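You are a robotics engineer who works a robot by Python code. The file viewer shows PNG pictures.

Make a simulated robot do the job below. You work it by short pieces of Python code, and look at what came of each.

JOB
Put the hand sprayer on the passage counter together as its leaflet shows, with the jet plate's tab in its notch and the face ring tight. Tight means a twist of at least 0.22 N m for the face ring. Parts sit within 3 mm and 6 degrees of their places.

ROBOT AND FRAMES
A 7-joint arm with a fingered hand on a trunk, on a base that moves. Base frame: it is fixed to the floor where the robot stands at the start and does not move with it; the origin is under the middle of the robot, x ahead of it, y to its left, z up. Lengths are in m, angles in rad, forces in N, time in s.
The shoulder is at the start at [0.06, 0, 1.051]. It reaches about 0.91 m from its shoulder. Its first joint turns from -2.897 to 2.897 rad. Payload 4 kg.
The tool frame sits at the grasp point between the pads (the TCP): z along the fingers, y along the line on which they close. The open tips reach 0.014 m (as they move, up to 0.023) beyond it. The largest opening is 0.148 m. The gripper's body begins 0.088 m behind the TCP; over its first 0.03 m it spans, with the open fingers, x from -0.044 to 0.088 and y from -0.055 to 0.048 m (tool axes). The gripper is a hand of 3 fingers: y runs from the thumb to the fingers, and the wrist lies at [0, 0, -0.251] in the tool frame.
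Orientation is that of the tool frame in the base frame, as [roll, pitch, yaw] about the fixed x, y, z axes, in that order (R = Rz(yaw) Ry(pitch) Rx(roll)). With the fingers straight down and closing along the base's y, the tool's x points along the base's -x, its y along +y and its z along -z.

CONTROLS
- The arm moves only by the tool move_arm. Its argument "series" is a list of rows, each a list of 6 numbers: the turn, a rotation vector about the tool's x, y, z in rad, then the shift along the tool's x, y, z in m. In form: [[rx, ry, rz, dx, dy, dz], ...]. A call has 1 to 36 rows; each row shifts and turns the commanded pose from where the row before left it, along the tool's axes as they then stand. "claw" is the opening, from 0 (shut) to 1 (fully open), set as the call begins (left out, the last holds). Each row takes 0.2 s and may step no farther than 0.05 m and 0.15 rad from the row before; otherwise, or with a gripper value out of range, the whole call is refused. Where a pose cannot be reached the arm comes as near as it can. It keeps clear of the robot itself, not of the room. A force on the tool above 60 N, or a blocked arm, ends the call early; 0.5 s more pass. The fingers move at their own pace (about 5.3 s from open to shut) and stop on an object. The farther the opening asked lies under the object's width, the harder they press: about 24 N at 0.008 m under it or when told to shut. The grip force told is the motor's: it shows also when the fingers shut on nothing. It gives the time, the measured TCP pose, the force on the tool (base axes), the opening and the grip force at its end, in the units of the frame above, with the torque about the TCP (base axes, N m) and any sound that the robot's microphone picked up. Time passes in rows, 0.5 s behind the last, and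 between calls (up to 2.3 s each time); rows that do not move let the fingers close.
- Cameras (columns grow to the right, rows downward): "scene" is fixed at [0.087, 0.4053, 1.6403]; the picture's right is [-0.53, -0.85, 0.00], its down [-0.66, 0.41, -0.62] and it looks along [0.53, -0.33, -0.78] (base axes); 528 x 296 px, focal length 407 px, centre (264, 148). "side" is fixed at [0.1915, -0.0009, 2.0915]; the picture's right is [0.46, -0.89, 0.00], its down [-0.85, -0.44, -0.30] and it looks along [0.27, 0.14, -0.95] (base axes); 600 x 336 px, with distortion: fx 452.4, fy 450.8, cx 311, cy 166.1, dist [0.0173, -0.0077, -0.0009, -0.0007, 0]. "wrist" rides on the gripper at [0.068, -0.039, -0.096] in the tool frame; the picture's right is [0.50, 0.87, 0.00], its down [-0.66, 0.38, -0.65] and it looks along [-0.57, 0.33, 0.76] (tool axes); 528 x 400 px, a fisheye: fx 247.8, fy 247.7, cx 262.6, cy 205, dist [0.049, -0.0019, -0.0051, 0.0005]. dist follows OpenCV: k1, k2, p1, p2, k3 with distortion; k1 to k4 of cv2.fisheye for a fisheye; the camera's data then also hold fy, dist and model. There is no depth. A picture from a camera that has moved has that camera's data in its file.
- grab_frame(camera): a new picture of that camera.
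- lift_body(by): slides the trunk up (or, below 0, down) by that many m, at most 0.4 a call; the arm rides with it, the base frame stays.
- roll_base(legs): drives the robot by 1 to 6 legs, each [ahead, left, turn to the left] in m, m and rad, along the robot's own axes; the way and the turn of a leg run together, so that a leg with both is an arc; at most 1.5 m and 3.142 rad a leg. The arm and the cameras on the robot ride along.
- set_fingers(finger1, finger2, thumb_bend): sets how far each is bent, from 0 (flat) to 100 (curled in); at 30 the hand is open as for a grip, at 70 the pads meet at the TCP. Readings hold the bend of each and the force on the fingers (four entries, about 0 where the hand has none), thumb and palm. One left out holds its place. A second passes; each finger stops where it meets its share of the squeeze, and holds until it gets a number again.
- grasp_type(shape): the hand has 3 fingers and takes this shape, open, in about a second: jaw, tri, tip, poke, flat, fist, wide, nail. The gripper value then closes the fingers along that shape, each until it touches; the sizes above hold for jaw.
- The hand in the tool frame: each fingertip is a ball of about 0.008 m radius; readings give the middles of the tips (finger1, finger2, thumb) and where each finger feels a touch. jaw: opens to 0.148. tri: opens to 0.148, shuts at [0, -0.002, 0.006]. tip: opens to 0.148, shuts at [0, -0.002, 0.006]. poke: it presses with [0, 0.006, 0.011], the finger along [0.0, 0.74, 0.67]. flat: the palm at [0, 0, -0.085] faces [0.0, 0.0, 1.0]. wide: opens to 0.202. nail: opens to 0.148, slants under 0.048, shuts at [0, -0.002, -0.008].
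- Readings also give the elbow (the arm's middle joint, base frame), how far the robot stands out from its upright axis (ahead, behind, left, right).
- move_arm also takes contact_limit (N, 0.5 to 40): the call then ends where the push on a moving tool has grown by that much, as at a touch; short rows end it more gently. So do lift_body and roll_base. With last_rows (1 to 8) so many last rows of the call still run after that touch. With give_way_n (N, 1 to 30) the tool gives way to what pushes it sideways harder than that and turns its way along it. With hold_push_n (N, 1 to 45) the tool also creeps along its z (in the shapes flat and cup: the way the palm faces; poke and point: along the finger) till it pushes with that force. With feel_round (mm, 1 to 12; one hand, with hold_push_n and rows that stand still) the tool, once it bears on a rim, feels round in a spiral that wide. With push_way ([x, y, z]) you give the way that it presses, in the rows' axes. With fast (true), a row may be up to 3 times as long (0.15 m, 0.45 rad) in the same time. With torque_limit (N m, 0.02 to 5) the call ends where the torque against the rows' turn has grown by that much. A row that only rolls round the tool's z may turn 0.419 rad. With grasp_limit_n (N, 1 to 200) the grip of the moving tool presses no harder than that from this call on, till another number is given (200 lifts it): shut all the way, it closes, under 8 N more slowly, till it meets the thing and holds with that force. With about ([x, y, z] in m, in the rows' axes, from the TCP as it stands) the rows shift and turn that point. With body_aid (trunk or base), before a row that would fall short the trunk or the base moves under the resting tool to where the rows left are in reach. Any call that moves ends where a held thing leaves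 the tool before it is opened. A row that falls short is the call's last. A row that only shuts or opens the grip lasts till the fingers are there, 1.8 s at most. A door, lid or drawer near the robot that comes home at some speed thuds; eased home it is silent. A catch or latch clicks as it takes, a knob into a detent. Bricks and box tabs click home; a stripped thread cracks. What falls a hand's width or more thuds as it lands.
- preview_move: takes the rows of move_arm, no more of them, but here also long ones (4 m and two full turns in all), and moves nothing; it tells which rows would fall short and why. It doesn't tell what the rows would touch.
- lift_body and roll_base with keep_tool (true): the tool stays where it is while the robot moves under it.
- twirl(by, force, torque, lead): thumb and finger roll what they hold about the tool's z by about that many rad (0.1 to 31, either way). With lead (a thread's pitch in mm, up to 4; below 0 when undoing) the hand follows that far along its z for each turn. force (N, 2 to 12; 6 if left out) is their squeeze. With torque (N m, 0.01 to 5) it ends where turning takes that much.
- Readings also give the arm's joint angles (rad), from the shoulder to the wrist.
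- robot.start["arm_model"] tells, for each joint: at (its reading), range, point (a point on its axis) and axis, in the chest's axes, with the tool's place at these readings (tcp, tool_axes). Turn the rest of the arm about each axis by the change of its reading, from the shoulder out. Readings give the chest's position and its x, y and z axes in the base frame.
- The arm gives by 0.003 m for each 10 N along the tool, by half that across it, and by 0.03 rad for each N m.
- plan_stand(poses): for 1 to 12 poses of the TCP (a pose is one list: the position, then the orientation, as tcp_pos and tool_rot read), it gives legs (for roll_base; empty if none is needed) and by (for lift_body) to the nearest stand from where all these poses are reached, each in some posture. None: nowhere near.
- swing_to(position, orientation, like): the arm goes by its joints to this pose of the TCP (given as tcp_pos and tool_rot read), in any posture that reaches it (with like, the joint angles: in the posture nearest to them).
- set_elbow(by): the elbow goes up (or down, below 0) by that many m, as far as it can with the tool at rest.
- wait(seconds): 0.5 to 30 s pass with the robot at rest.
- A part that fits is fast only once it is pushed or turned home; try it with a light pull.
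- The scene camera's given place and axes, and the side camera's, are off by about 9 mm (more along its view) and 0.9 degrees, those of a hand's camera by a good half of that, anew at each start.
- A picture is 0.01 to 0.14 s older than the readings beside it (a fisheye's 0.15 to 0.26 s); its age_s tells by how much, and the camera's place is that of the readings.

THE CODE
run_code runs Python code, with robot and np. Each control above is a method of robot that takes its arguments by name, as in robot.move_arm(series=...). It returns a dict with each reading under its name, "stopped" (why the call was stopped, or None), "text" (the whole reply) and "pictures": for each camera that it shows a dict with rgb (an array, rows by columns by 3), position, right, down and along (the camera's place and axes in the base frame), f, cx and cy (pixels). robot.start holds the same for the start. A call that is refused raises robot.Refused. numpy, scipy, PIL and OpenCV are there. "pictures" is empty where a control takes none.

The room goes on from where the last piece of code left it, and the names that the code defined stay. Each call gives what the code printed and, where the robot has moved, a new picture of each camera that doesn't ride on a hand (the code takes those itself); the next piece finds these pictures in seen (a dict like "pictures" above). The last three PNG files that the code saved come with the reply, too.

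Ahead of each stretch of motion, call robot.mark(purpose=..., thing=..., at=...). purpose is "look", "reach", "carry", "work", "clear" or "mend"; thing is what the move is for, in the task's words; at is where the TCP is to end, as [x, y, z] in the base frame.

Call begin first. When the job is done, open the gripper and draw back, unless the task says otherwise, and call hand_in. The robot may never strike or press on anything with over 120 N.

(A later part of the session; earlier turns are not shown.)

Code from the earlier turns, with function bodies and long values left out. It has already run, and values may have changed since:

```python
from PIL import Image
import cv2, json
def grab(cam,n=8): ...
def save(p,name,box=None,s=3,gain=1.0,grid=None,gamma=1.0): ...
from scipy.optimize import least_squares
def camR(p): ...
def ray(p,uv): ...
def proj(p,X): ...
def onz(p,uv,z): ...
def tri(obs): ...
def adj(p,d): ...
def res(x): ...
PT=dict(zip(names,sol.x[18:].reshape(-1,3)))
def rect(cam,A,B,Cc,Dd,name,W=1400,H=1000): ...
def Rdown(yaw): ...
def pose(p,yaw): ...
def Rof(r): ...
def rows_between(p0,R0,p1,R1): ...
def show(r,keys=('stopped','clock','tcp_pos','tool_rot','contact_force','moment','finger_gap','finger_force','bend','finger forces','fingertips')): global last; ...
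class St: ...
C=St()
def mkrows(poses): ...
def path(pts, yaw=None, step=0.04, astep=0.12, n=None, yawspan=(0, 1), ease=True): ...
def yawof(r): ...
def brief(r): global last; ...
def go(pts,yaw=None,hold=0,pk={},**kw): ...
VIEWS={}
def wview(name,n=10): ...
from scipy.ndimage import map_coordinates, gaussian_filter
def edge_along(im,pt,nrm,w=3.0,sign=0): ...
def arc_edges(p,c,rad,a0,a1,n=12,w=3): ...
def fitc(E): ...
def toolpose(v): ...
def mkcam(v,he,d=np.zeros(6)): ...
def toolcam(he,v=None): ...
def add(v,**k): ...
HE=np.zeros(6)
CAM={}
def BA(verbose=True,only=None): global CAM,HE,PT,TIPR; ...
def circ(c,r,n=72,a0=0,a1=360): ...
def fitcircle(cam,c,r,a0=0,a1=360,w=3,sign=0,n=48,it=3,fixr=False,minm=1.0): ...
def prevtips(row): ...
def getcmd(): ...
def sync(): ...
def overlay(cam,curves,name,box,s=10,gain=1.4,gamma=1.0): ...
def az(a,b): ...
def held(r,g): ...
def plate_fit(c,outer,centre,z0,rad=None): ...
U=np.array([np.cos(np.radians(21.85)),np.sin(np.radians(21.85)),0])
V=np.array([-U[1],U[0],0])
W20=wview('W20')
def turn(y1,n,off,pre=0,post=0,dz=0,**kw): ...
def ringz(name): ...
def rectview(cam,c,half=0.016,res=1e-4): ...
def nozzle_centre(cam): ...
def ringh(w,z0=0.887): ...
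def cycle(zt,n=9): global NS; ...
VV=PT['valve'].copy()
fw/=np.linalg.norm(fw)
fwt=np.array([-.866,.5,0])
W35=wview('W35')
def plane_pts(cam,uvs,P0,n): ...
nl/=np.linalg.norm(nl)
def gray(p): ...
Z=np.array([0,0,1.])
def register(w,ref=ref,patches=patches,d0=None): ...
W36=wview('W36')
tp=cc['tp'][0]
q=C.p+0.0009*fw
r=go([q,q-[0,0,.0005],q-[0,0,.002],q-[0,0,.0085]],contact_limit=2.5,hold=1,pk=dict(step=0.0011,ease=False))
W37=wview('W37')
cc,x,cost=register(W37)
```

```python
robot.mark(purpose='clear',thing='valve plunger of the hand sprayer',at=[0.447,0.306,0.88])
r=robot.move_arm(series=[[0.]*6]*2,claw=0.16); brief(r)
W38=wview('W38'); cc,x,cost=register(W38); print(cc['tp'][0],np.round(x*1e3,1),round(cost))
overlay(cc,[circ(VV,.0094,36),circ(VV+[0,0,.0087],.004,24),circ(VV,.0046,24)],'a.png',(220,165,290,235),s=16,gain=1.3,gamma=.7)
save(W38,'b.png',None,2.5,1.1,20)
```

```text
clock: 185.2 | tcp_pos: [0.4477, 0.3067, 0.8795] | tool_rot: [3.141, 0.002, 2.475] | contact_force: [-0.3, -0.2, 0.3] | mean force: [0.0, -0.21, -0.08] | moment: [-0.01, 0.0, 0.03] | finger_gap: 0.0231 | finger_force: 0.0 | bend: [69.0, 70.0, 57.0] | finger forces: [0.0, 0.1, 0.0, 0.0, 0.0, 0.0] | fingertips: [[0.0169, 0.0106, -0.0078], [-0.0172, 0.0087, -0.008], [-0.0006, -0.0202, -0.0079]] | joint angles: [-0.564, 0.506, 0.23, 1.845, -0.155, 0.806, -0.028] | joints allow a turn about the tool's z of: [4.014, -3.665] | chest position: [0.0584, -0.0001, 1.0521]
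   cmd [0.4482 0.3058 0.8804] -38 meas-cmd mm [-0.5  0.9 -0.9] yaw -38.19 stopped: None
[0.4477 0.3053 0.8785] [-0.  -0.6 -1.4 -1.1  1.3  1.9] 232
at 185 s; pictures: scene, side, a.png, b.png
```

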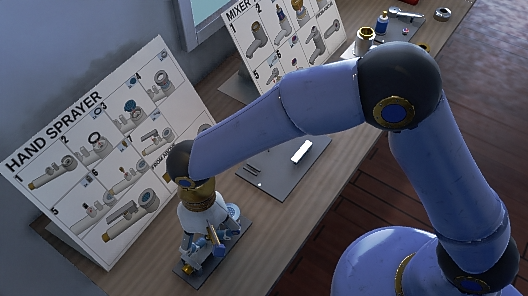

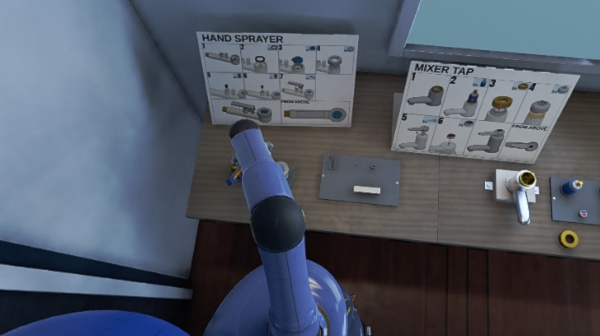

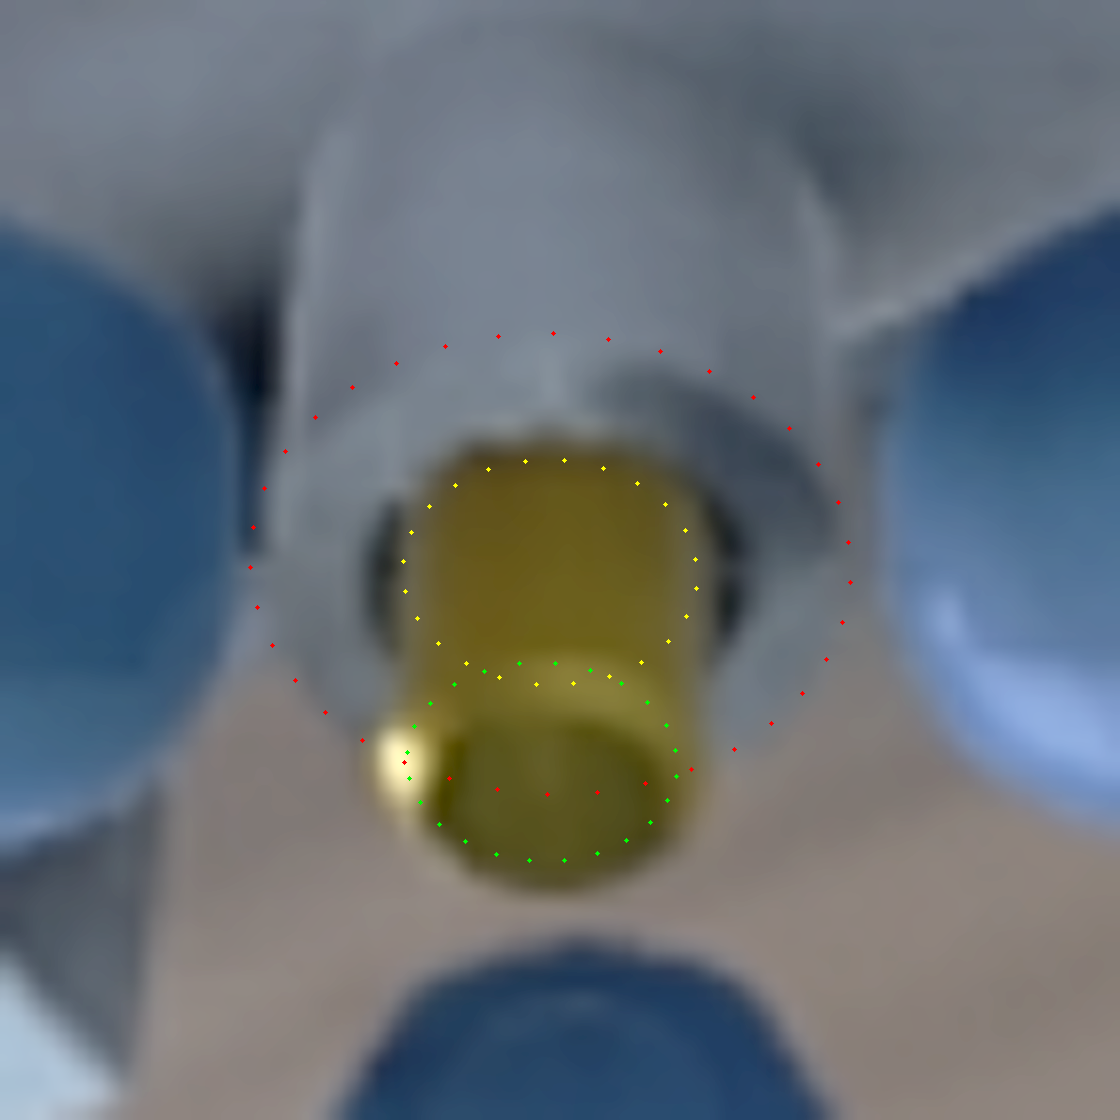

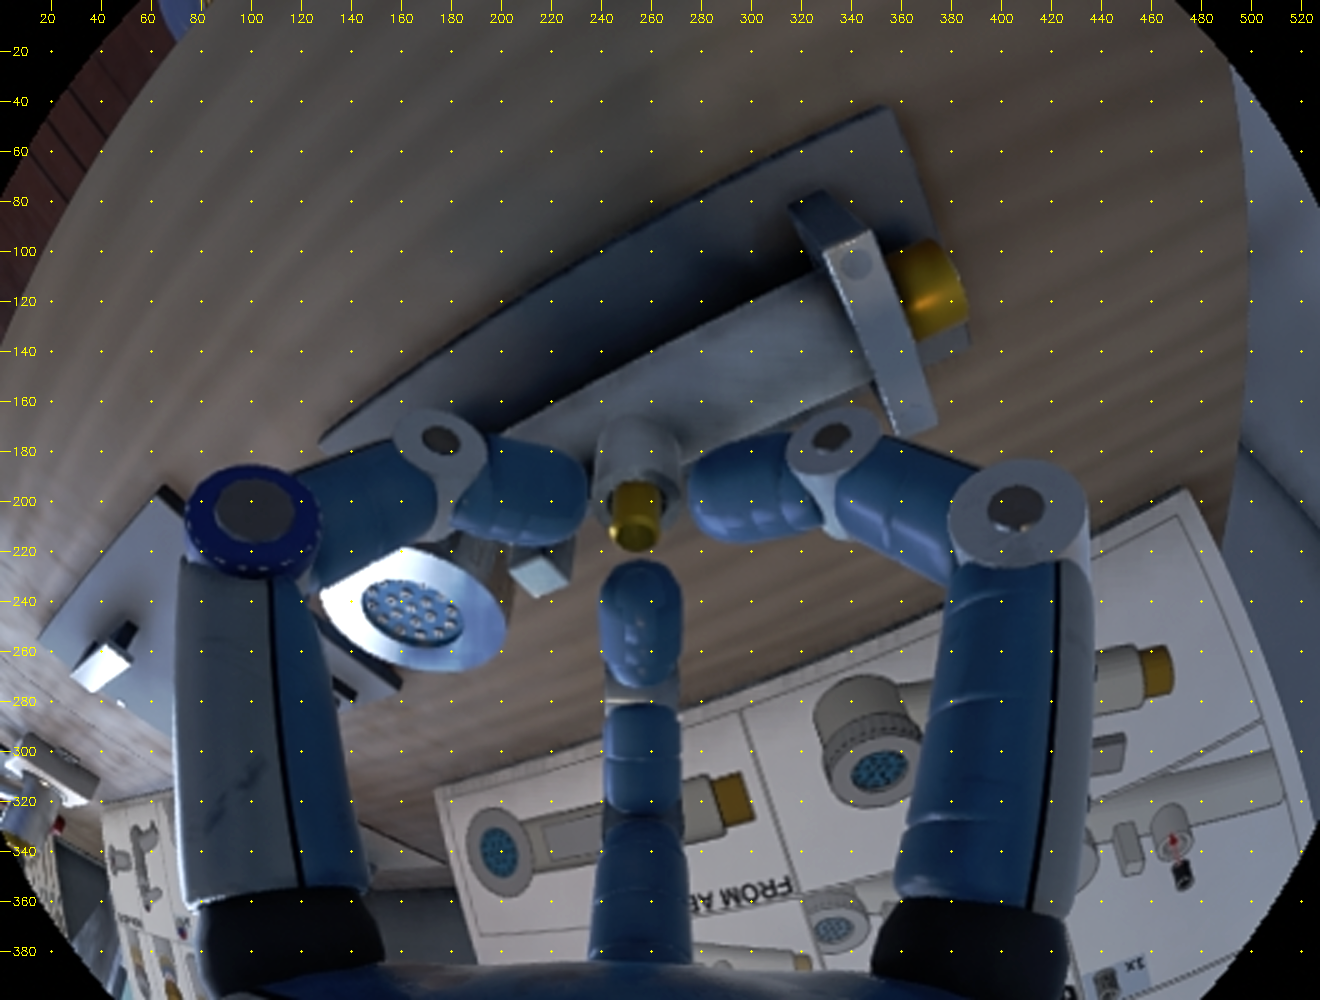

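```python
L=[PT['lev%d'%i] for i in(1,2,3,4)]
E=(L[2]+L[3])/2; Tl=(L[0]+L[1])/2; ax=(Tl-E)*[1,1,0]; print('len',np.linalg.norm(ax),'az',az(E,Tl),'w',np.linalg.norm(L[2]-L[3]),np.linalg.norm(L[0]-L[1]),E); ax/=np.linalg.norm(ax); nx=np.array([ax[1],-ax[0],0])
X=plane_pts(CAM['W11'],[(44,195.5),(48,190),(60.5,175.7),(80.5,174),(82,173)],L[2],nx); print(np.c_[(X-E)@ax,X[:,2]])
X=plane_pts(CAM['W22'],[(141.3,141),(148.5,100),(159,92),(157,122)],L[3],nx); print(np.c_[(X-E)@ax,X[:,2]])
def rect2(cam,u0,u1,v0,v1,name,W=1200):
    A,B,Cc,Dd=PT['lfTL'],PT['lfTR'],PT['lfBR'],PT['lfBL']; Hh=int(W*(v1-v0)/(u1-u0)*np.linalg.norm(A-Dd)/np.linalg.norm(A-B))
    u,v=np.meshgrid(np.linspace(u0,u1,W),np.linspace(v0,v1,Hh))
    X=(A*(1-u[...,None])+B*u[...,None])*(1-v[...,None])+(Dd*(1-u[...,None])+Cc*u[...,None])*v[...,None]
    uv=proj(cam,X.reshape(-1,3)).reshape(Hh,W,2).astype(np.float32)
    return np.clip(cv2.remap(cam['rgb'],uv[...,0],uv[...,1],cv2.INTER_CUBIC)*1.5,0,255).astype(np.uint8)
Image.fromarray(np.vstack([rect2(k,.49,1,.73,.98,'') for k in(cc,CAM['W8'],CAM['W2'])])).save('a.png')
Image.fromarray(np.vstack([rect2(k,.05,.5,.68,.99,'',1000) for k in(CAM['W19'],CAM['W11'],mkcam(W20,HE))])).save('b.png')
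save(W38,'c.png',(15,235,75,290),16,1.3,10,gamma=.6)
```

```text
len 0.07371502884125075 az 112.16 w 0.016345010092657753 0.016353075900861512 [ 0.5535 -0.029   0.8495]
[[ 0.001   0.8492]
 [ 0.0002  0.8439]
 [-0.0001  0.829 ]
 [ 0.0179  0.8288]
 [ 0.0185  0.8278]]
[[-0.001   0.8482]
 [ 0.0177  0.8426]
 [ 0.0174  0.8287]
 [-0.0005  0.8263]]
at 185 s; pictures: a.png, b.png, c.png
```

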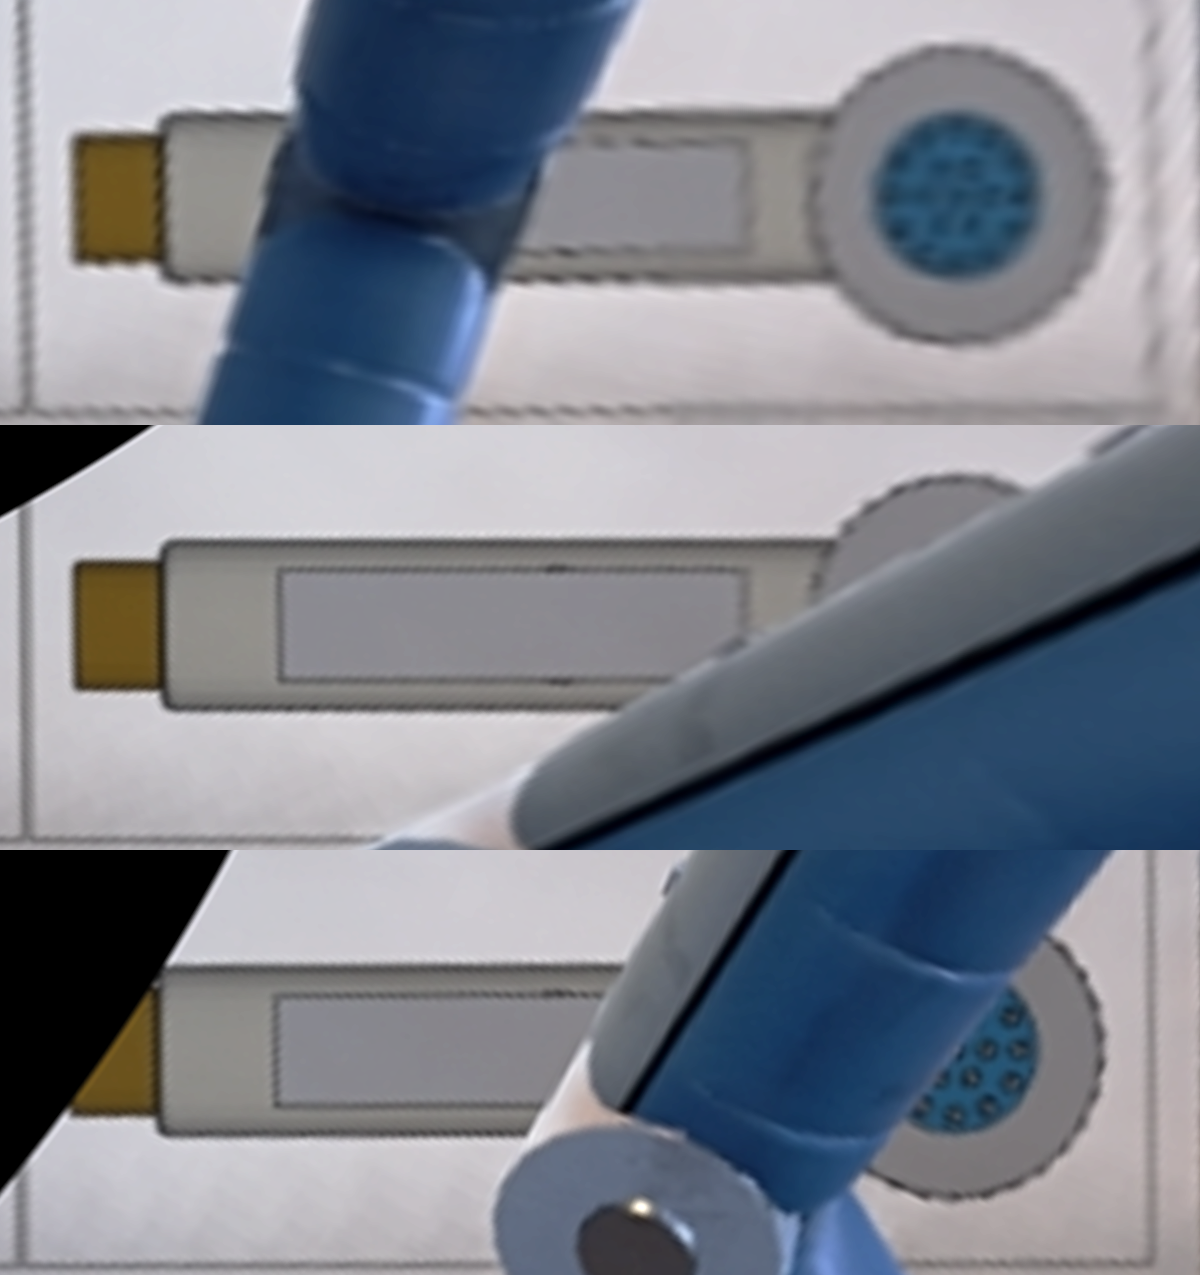

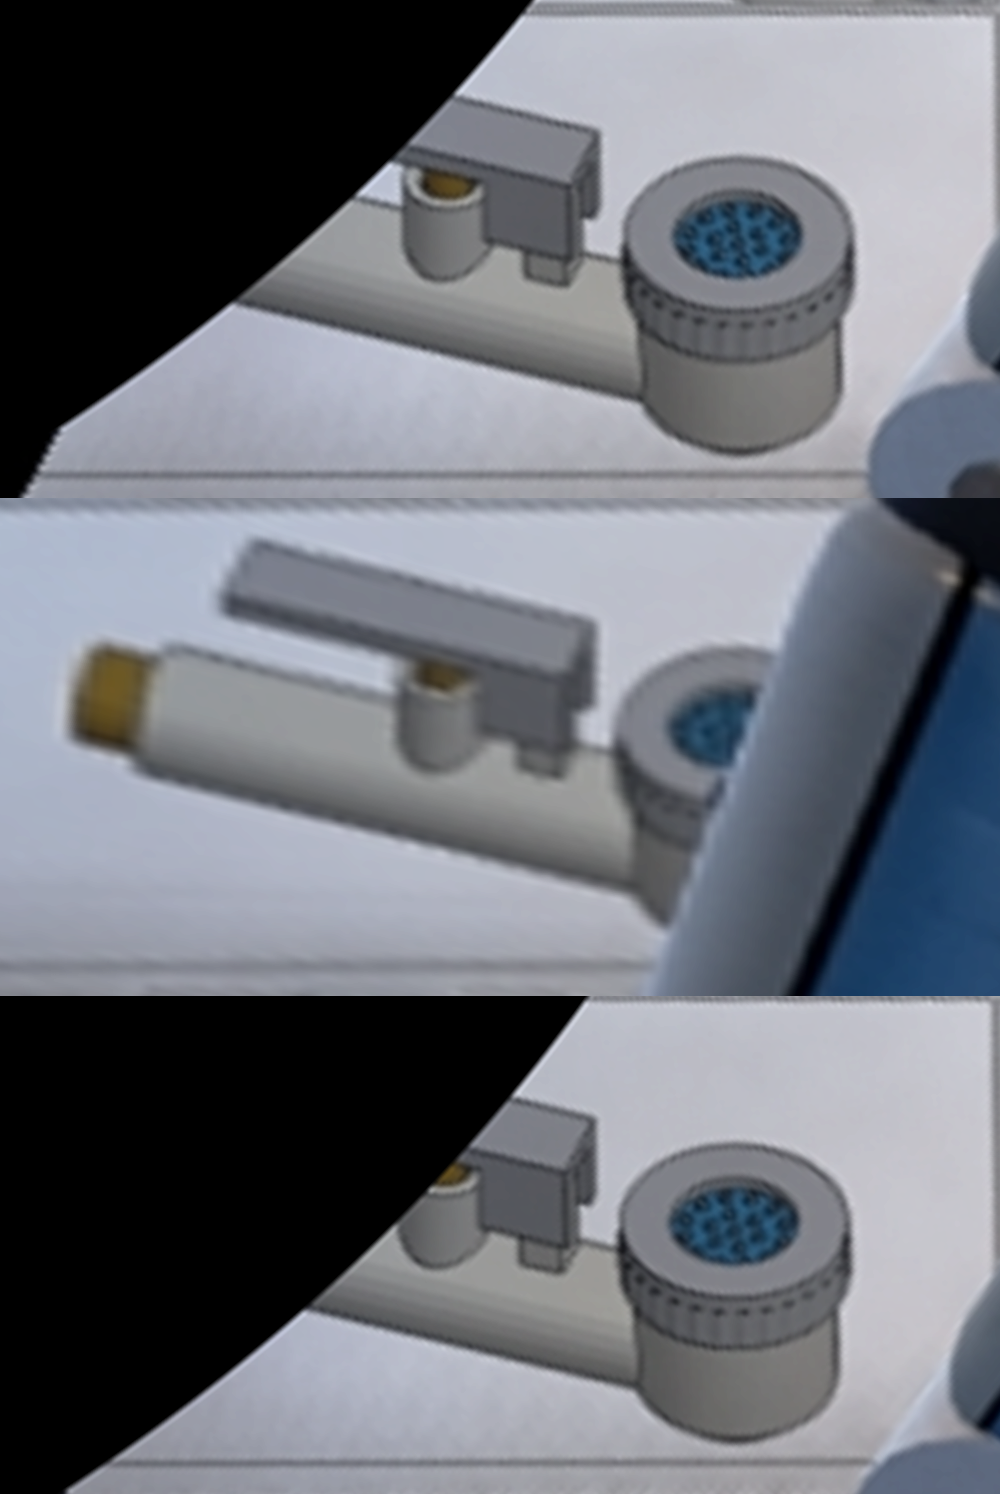

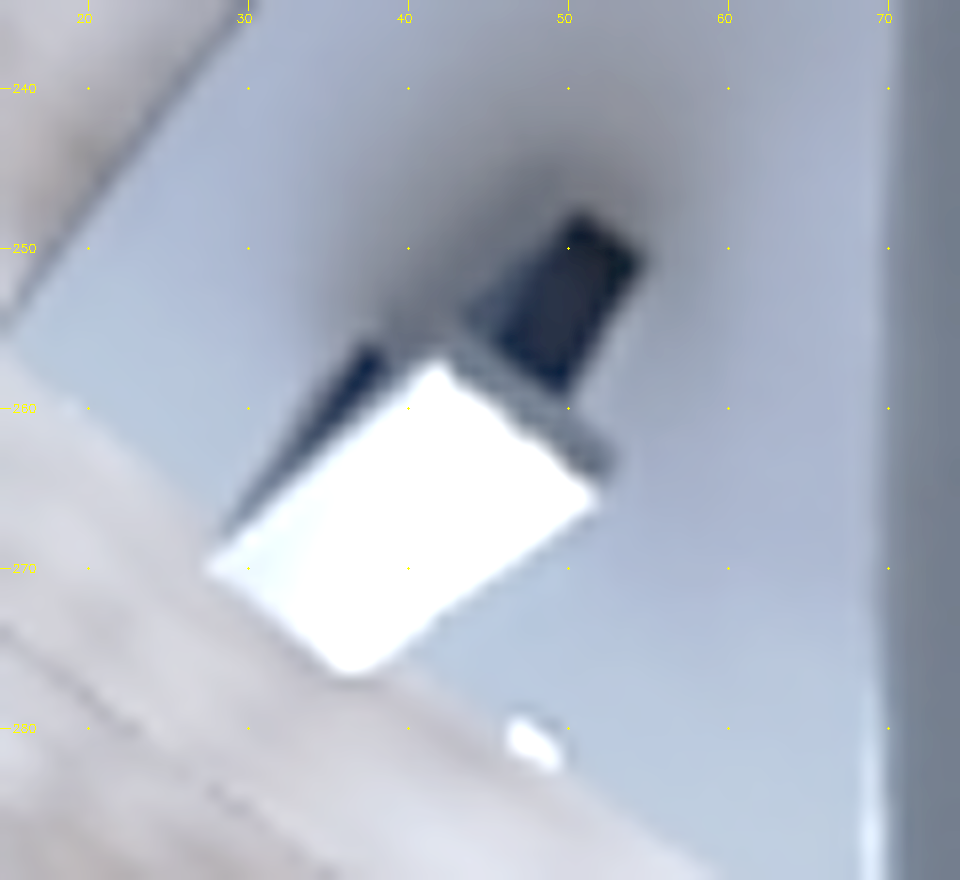

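```python
C.p=np.array([0.4480,0.3058,0.8795])
robot.mark(purpose='clear',thing='valve plunger of the hand sprayer',at=[0.448,0.306,0.925])
r=go([[0.448,0.3058,0.925]],pk=dict(n=3))
G=E+0.010*ax
robot.mark(purpose='reach',thing='lever of the hand sprayer',at=[float(G[0]),float(G[1]),0.854])
r=robot.grasp_type(shape='tip'); last=r
r=go([[0.46,0.27,0.945],[G[0],G[1],0.935],[G[0],G[1],0.872]],yaw=-97.85,claw=0.25,hold=1,pk=dict(n=21,yawspan=(0,0.9)))
W39=wview('W39'); c=mkcam(W39,HE); tp,R=c['tp']; print(tp)
save(W39,'a.png',(195,40,315,240),6,1.2,10,gamma=.8); save(W39,'b.png',None,2.5,1.1,20)
print([proj(c,x) for x in L])
```

```text
clock: 186.3 | tcp_pos: [0.4489, 0.306, 0.926] | tool_rot: [3.141, 0.002, 2.475] | contact_force: [0.0, -0.6, 0.7] | moment: [0.02, 0.02, -0.01] | finger_gap: 0.0231 | finger_force: 0.1 | bend: [69.0, 70.0, 57.0] | finger forces: [0.0, 0.0, 0.0, 0.0, 0.0, 0.0] | fingertips: [[0.0169, 0.0106, -0.0078], [-0.0172, 0.0087, -0.008], [-0.0006, -0.0202, -0.0079]] | joint angles: [-0.548, 0.429, 0.248, 1.805, -0.129, 0.923, -0.049] | joints allow a turn about the tool's z of: [4.014, -3.665] | chest position: [0.0585, -0.0001, 1.0521]
   cmd [0.448  0.3058 0.925 ] -38 meas-cmd mm [0.9 0.2 1. ] yaw -38.19 stopped: None
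clock: 191.8 | tcp_pos: [0.5497, -0.0186, 0.8717] | tool_rot: [3.141, 0.0, 1.429] | contact_force: [-0.2, -0.1, -0.1] | moment: [-0.02, -0.02, -0.01] | finger_gap: 0.039 | finger_force: 0.0 | bend: [60.0, 60.0, 59.0] | finger forces: [0.1, 0.0, 0.0, 0.1, 0.1, 0.0] | fingertips: [[0.0229, 0.0141, 0.0051], [-0.0232, 0.0128, 0.0066], [0.0, -0.0271, 0.0061]] | joint angles: [-0.035, 0.468, -0.101, 1.929, 0.068, 0.747, 0.037] | joints allow a turn about the tool's z of: [3.84, -4.014] | chest position: [0.0584, -0.0003, 1.0521]
   cmd [ 0.5497 -0.0198  0.872 ] -97.85 meas-cmd mm [ 0.   1.2 -0.3] yaw -98.12 stopped: None
[ 0.5488 -0.0196  0.872 ]
[array([272.8906,  62.0101]), array([236.2697,  62.128 ]), array([243.7053, 191.5867]), array([271.0291, 191.4903])]
at 192 s; pictures: scene, side, a.png, b.png
```

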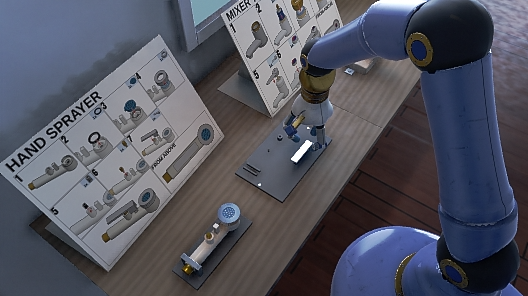

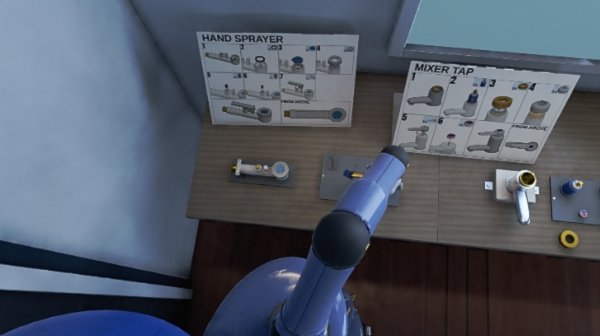

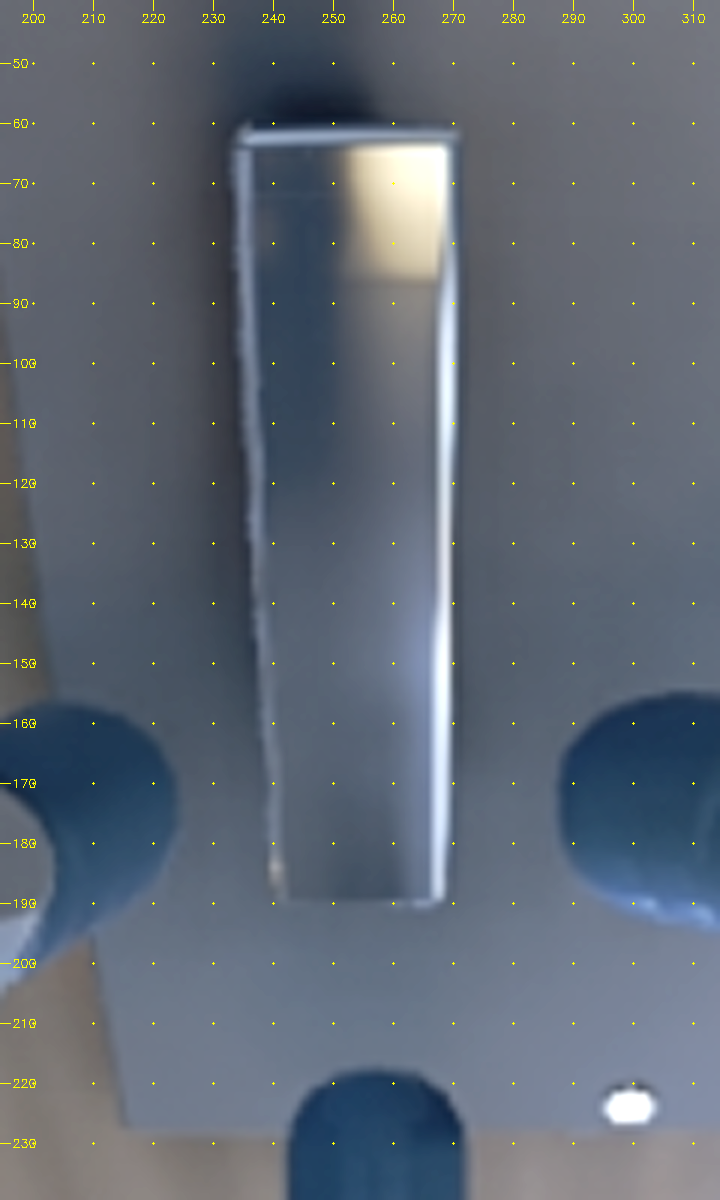

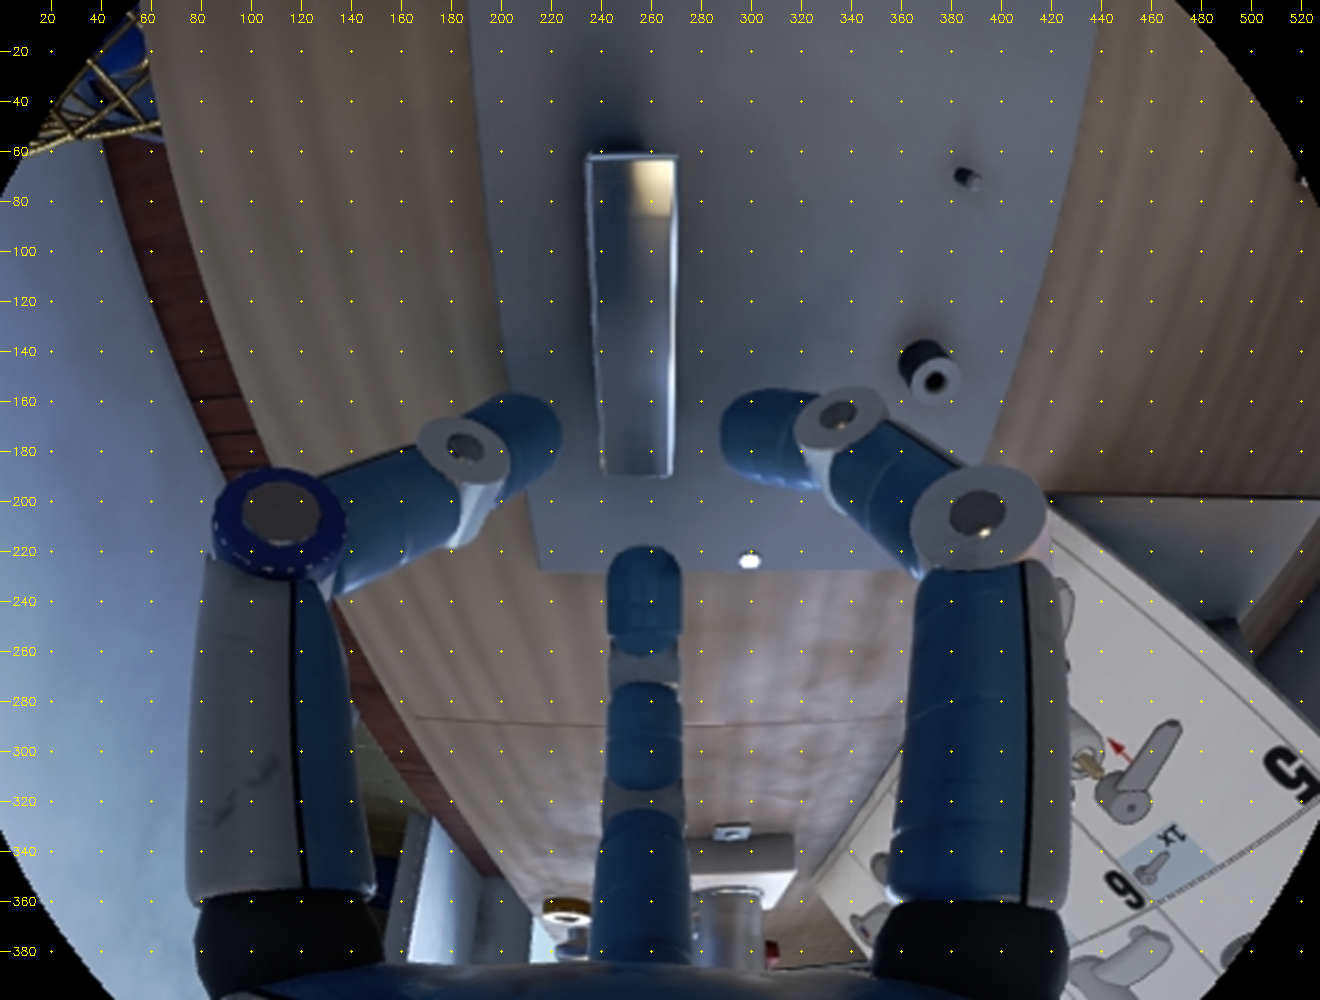

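```python
add('W39',lev1=(270.7,61.3),lev2=(233.8,61.3),lev3=(239.8,190.1),lev4=(268.2,190.3),tFR=(215.3,227.7),screwR=(299.3,224))
BA(verbose=False,only=['lev1','lev2','lev3','lev4'])
c=CAM['W39']; tp,R=c['tp']; print('tcp',tp)
zl=np.mean([PT['lev%d'%i][2] for i in(1,2,3,4)])
K=[onz(c,uv,zl-.0005) for uv in [(271.2,60.8),(233.3,60.8),(239.3,190.3),(268.6,190.6)]]
E=(K[2]+K[3])/2; Tl=(K[0]+K[1])/2; ax=(Tl-E); print('len',np.linalg.norm(ax),'w',np.linalg.norm(K[0]-K[1]),np.linalg.norm(K[2]-K[3]),az(E,Tl),zl); ax/=np.linalg.norm(ax)
G=E+0.0105*ax-0.0007*U; d=G-tp; print(d)
assert np.linalg.norm(d[:2])<0.004
q=C.p+[d[0],d[1],0]; dz=(zl-0.0025+0.0055)-tp[2]; print(dz)
r=go([q-[0,0,.005],q+[0,0,dz-0.0007]],contact_limit=3,hold=1,pk=dict(step=0.005))
if r['stopped']: sync()
W40=wview('W40'); c=mkcam(W40,HE); tp,R=c['tp']; print(tp)
save(W40,'a.png',(195,50,315,250),6,1.2,10,gamma=.8)
```

```text
HE [ 0.0042  0.002   0.0014 -0.004  -0.0025  0.0013] sd [0.0003 0.0003 0.0005 0.0012 0.0013 0.0012] tipr 0.008497156941138855 cost 167.45555793439928
jet [0.5104 0.0895 0.8353] [0.3 0.3 0.7] {'S': 0.3, 'D': 0.1, 'W0': 0.5, 'W1': 0.4, 'W2': 0.2, 'W3': 0.3, 'W7': 1.3, 'W11': 0.3}
lfBR [0.7007 0.1332 0.8229] [0.5 0.4 0.8] {'S': 0.8, 'D': 0.2, 'W0': 1.3, 'W1': 0.4, 'W2': 0.4, 'W3': 1.1, 'W11': 0.2, 'W17': 0.5, 'W19': 1.2, 'W26': 0.9}
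mxBL [ 0.6894 -0.0052  0.8224] [0.5 0.5 0.8] {'S': 0.5, 'D': 0.7, 'W0': 0.9, 'W1': 0.2, 'W2': 0.7, 'W3': 1.0, 'W7': 0.8, 'W17': 1.7, 'W19': 0.4}
lev1 [0.5333 0.0422 0.8491] [0.3 0.3 0.7] {'S': 0.2, 'D': 0.4, 'W0': 0.3, 'W2': 0.6, 'W3': 0.7, 'W30': 1.0, 'W39': 0.5}
lev2 [0.5179 0.0363 0.8491] [0.3 0.4 0.8] {'S': 0.3, 'D': 0.6, 'W0': 0.4, 'W2': 0.3, 'W3': 0.4, 'W7': 0.5, 'W39': 0.2}
lev3 [ 0.5454 -0.0321  0.8494] [0.4 0.4 0.7] {'S': 0.3, 'D': 0.5, 'W0': 0.2, 'W2': 1.1, 'W3': 0.3, 'W7': 0.8, 'W22': 0.3, 'W30': 1.7, 'W39': 1.2}
lev4 [ 0.5608 -0.0261  0.8493] [0.4 0.5 0.8] {'S': 0.6, 'D': 0.4, 'W0': 0.5, 'W2': 0.5, 'W3': 0.4, 'W22': 1.0, 'W30': 0.4, 'W39': 0.2}
tcp [ 0.55   -0.0195  0.8725]
len 0.07443084367455768 w 0.017056893918146784 0.017688118954899357 111.42 0.8492294242139977
[-0.0016 -0.0008 -0.0237]
-0.020224627036254494
clock: 193.4 | tcp_pos: [0.5482, -0.0215, 0.8519] | tool_rot: [3.141, 0.0, 1.431] | contact_force: [0.5, 0.3, -0.2] | moment: [0.02, -0.02, -0.03] | finger_gap: 0.039 | finger_force: 0.0 | bend: [60.0, 60.0, 59.0] | finger forces: [0.0, 0.1, 0.0, 0.0, 0.0, 0.0] | fingertips: [[0.0229, 0.0141, 0.0051], [-0.0232, 0.0128, 0.0066], [0.0, -0.0271, 0.0061]] | joint angles: [-0.03, 0.508, -0.096, 1.943, 0.075, 0.693, 0.03] | joints allow a turn about the tool's z of: [3.84, -4.014] | chest position: [0.0585, -0.0002, 1.0521]
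   cmd [ 0.5481 -0.0206  0.8511] -97.85 meas-cmd mm [ 0.1 -0.9  0.8] yaw -98.01 stopped: None
[ 0.5479 -0.021   0.8517]
at 193 s; pictures: scene, side, a.png
```

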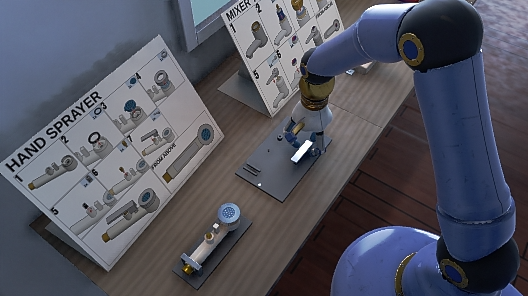

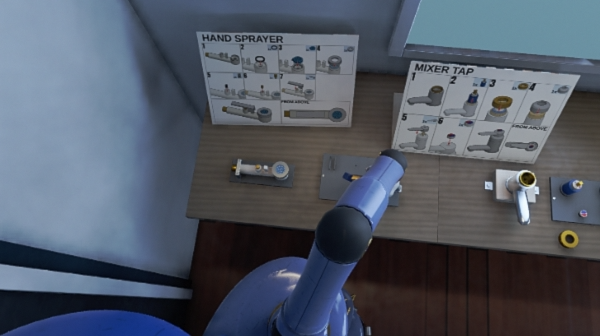

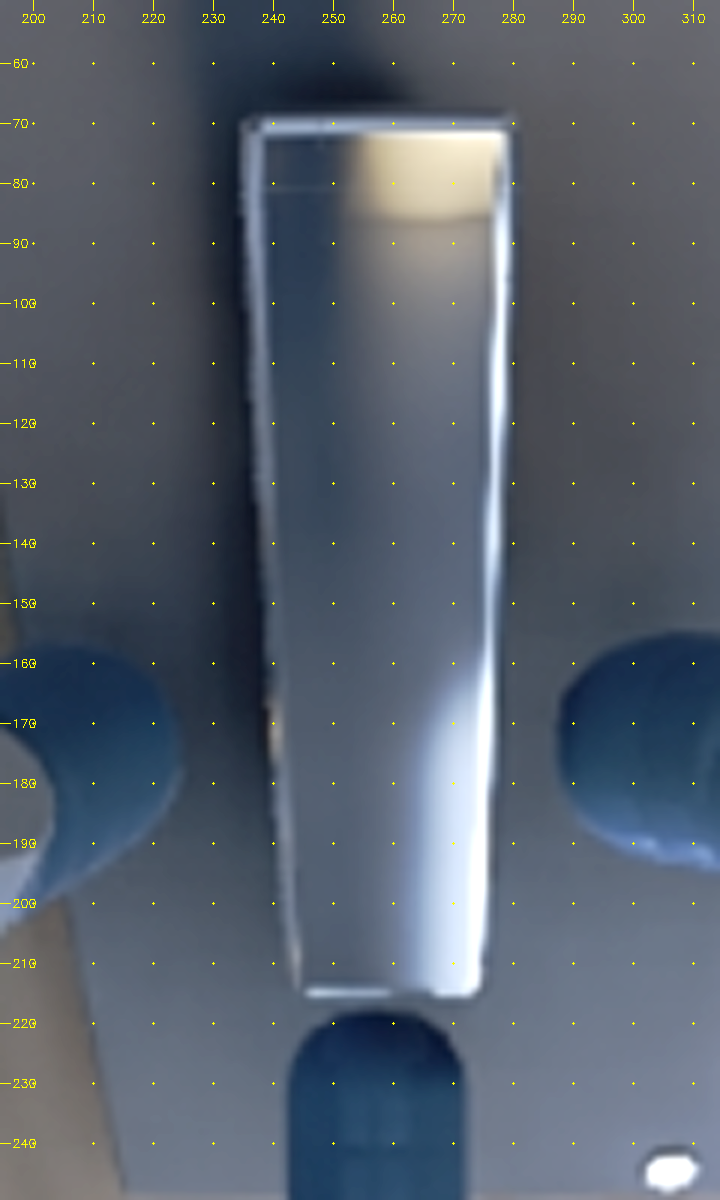

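```python
tc=toolcam(HE); rtt=np.array([.5,.866,0])
def lever_in_tool(uvs):
    for z in (0.0,0.001,0.002,0.003,0.004):
        K=[onz(tc,uv,z+.0005) for uv in uvs]; E_=(K[2]+K[3])/2; T_=(K[0]+K[1])/2
        print('top z',z,'len',round(np.linalg.norm(T_-E_)*1e3,1),'w',round(np.linalg.norm(K[0]-K[1])*1e3,2),round(np.linalg.norm(K[2]-K[3])*1e3,2),'end fw,right',round(E_@fwt*1e3,1),round(E_@rtt*1e3,1),'tail',round(T_@fwt*1e3,1),round(T_@rtt*1e3,1))
lever_in_tool([(280.3,68.6),(234.6,68.6),(243,215.5),(275,215.7)])
```

```text
top z 0.0 len 73.7 w 16.73 16.94 end fw,right 9.5 2.0 tail -64.2 2.1
top z 0.001 len 74.5 w 16.91 17.12 end fw,right 10.4 2.0 tail -64.0 2.1
top z 0.002 len 75.2 w 17.09 17.29 end fw,right 11.4 2.0 tail -63.8 2.1
top z 0.003 len 76.0 w 17.26 17.47 end fw,right 12.3 2.0 tail -63.7 2.1
top z 0.004 len 76.8 w 17.44 17.65 end fw,right 13.3 2.0 tail -63.5 2.1
at 193 s; pictures: none, as the robot has not moved
```

```python
r=go([C.p+0.001*U+[0,0,0.0018]],pk=dict(n=1))
r=robot.move_arm(series=[[0.]*6]*2,claw=0.0,grasp_limit_n=7.5); brief(r)
W41=wview('W41'); c=mkcam(W41,HE); tp,R=c['tp']; print(tp)
save(W41,'a.png',(195,50,315,250),6,1.2,10,gamma=.8)
```

```text
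clock: 193.9 | tcp_pos: [0.5483, -0.0192, 0.8547] | tool_rot: [3.141, 0.0, 1.431] | contact_force: [-0.1, 0.3, -0.5] | moment: [0.02, -0.03, -0.03] | finger_gap: 0.039 | finger_force: 0.1 | bend: [60.0, 60.0, 59.0] | finger forces: [0.0, 0.0, 0.1, 0.0, 0.0, 0.0] | fingertips: [[0.0229, 0.0141, 0.0051], [-0.0232, 0.0128, 0.0066], [0.0, -0.0271, 0.0061]] | joint angles: [-0.031, 0.504, -0.098, 1.941, 0.073, 0.698, 0.033] | joints allow a turn about the tool's z of: [3.84, -4.014] | chest position: [0.0584, -0.0002, 1.0521]
   cmd [ 0.549  -0.0202  0.8529] -97.85 meas-cmd mm [-0.7  1.   1.8] yaw -98.01 stopped: None
clock: 195.8 | tcp_pos: [0.5484, -0.0193, 0.8547] | tool_rot: [3.141, -0.002, 1.431] | contact_force: [0.7, -0.5, 1.0] | mean force: [0.13, 0.02, 0.32] | moment: [0.01, -0.03, 0.02] | finger_gap: 0.0196 | finger_force: 7.8 | bend: [65.0, 67.0, 65.0] | finger forces: [5.1, 5.3, 0.0, 0.0, 5.2, 0.1] | fingertips: [[0.0149, 0.0083, 0.0062], [-0.0136, 0.0076, 0.0046], [0.0002, -0.0159, 0.0049]] | touch: [[0.0125, 0.0036, 0.005], [-0.0081, 0.004, 0.0045], [0.003, -0.0113, 0.0048]] | joint angles: [-0.031, 0.504, -0.096, 1.941, 0.073, 0.698, 0.031] | joints allow a turn about the tool's z of: [3.84, -4.014] | chest position: [0.0585, -0.0002, 1.0521]
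   cmd [ 0.549  -0.0202  0.8529] -97.85 meas-cmd mm [-0.6  0.9  1.8] yaw -98.01 stopped: None
[ 0.5482 -0.0198  0.8541]
at 196 s; pictures: scene, side, a.png
```

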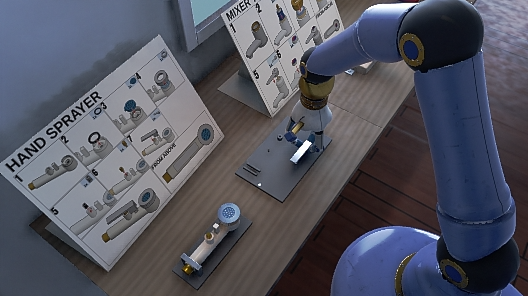

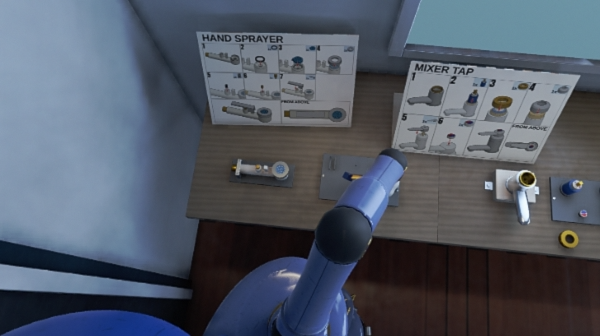

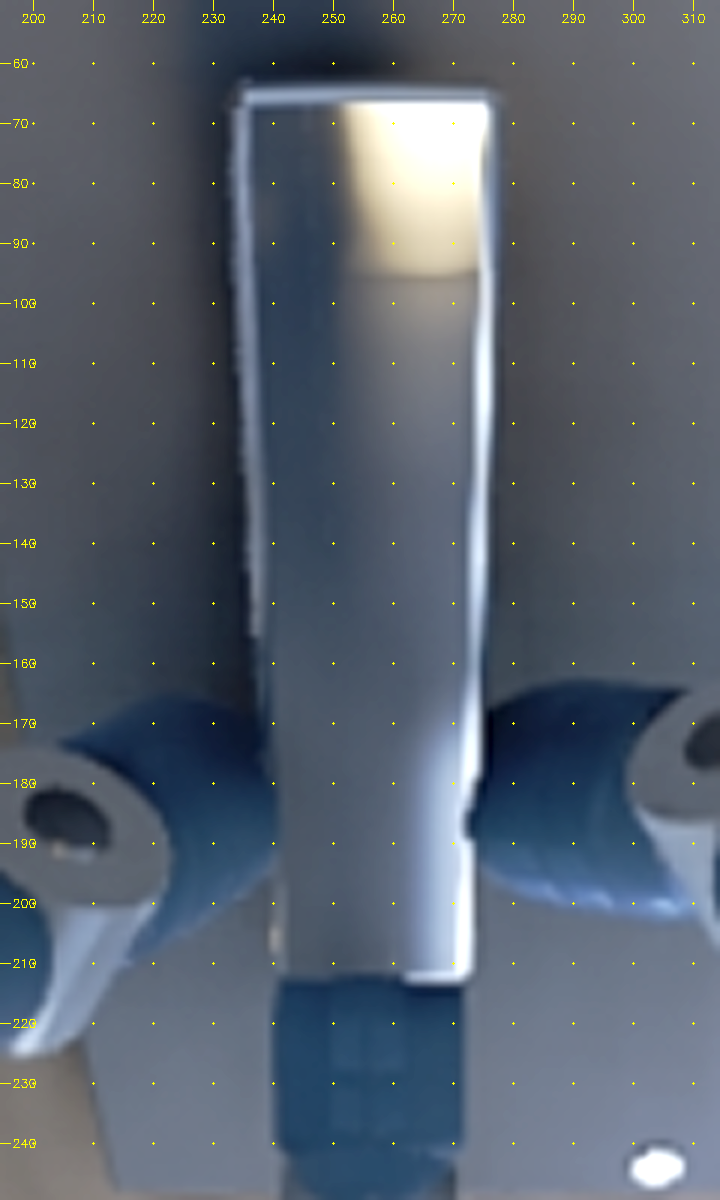

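```python
PO=PT['post'].copy(); VV=PT['valve'].copy(); H=PT['head'].copy()
TG=PO+(0.0098-0.0073)*V-0.0009*U
robot.mark(purpose='carry',thing='lever of the hand sprayer',at=[float(TG[0]),float(TG[1]),0.897])
poses,y=path([C.p+[0,0,0.03]],n=4)
r=robot.move_arm(series=[[0.]*6]+mkrows(poses),claw=0.0,grasp_limit_n=14); C.p=poses[-1][0].copy(); brief(r)
W42=wview('W42'); save(W42,'a.png',(195,50,315,250),6,1.2,10,gamma=.8)
S2=grab('scene',6); save(S2,'b.png',(270,105,340,175),14,1.2,10)
```

```text
clock: 197.3 | tcp_pos: [0.5487, -0.0208, 0.8846] | tool_rot: [3.139, 0.0, 1.431] | contact_force: [0.0, 0.0, 0.6] | moment: [-0.01, 0.02, -0.04] | finger_gap: 0.0189 | finger_force: 13.7 | bend: [66.0, 68.0, 65.0] | finger forces: [10.7, 10.1, 0.0, 0.0, 10.4, 0.0] | fingertips: [[0.0149, 0.0083, 0.0062], [-0.0121, 0.0071, 0.0039], [-0.0003, -0.0144, 0.0049]] | touch: [[0.0116, 0.0042, 0.0052], [-0.007, 0.0044, 0.005], [0.0031, -0.0112, 0.0053]] | joint angles: [-0.037, 0.443, -0.103, 1.922, 0.063, 0.777, 0.038] | joints allow a turn about the tool's z of: [3.84, -4.014] | chest position: [0.0585, -0.0002, 1.0521]
   cmd [ 0.549  -0.0202  0.8829] -97.85 meas-cmd mm [-0.3 -0.6  1.7] yaw -98.01 stopped: None
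at 197 s; pictures: scene, side, a.png, b.png
```

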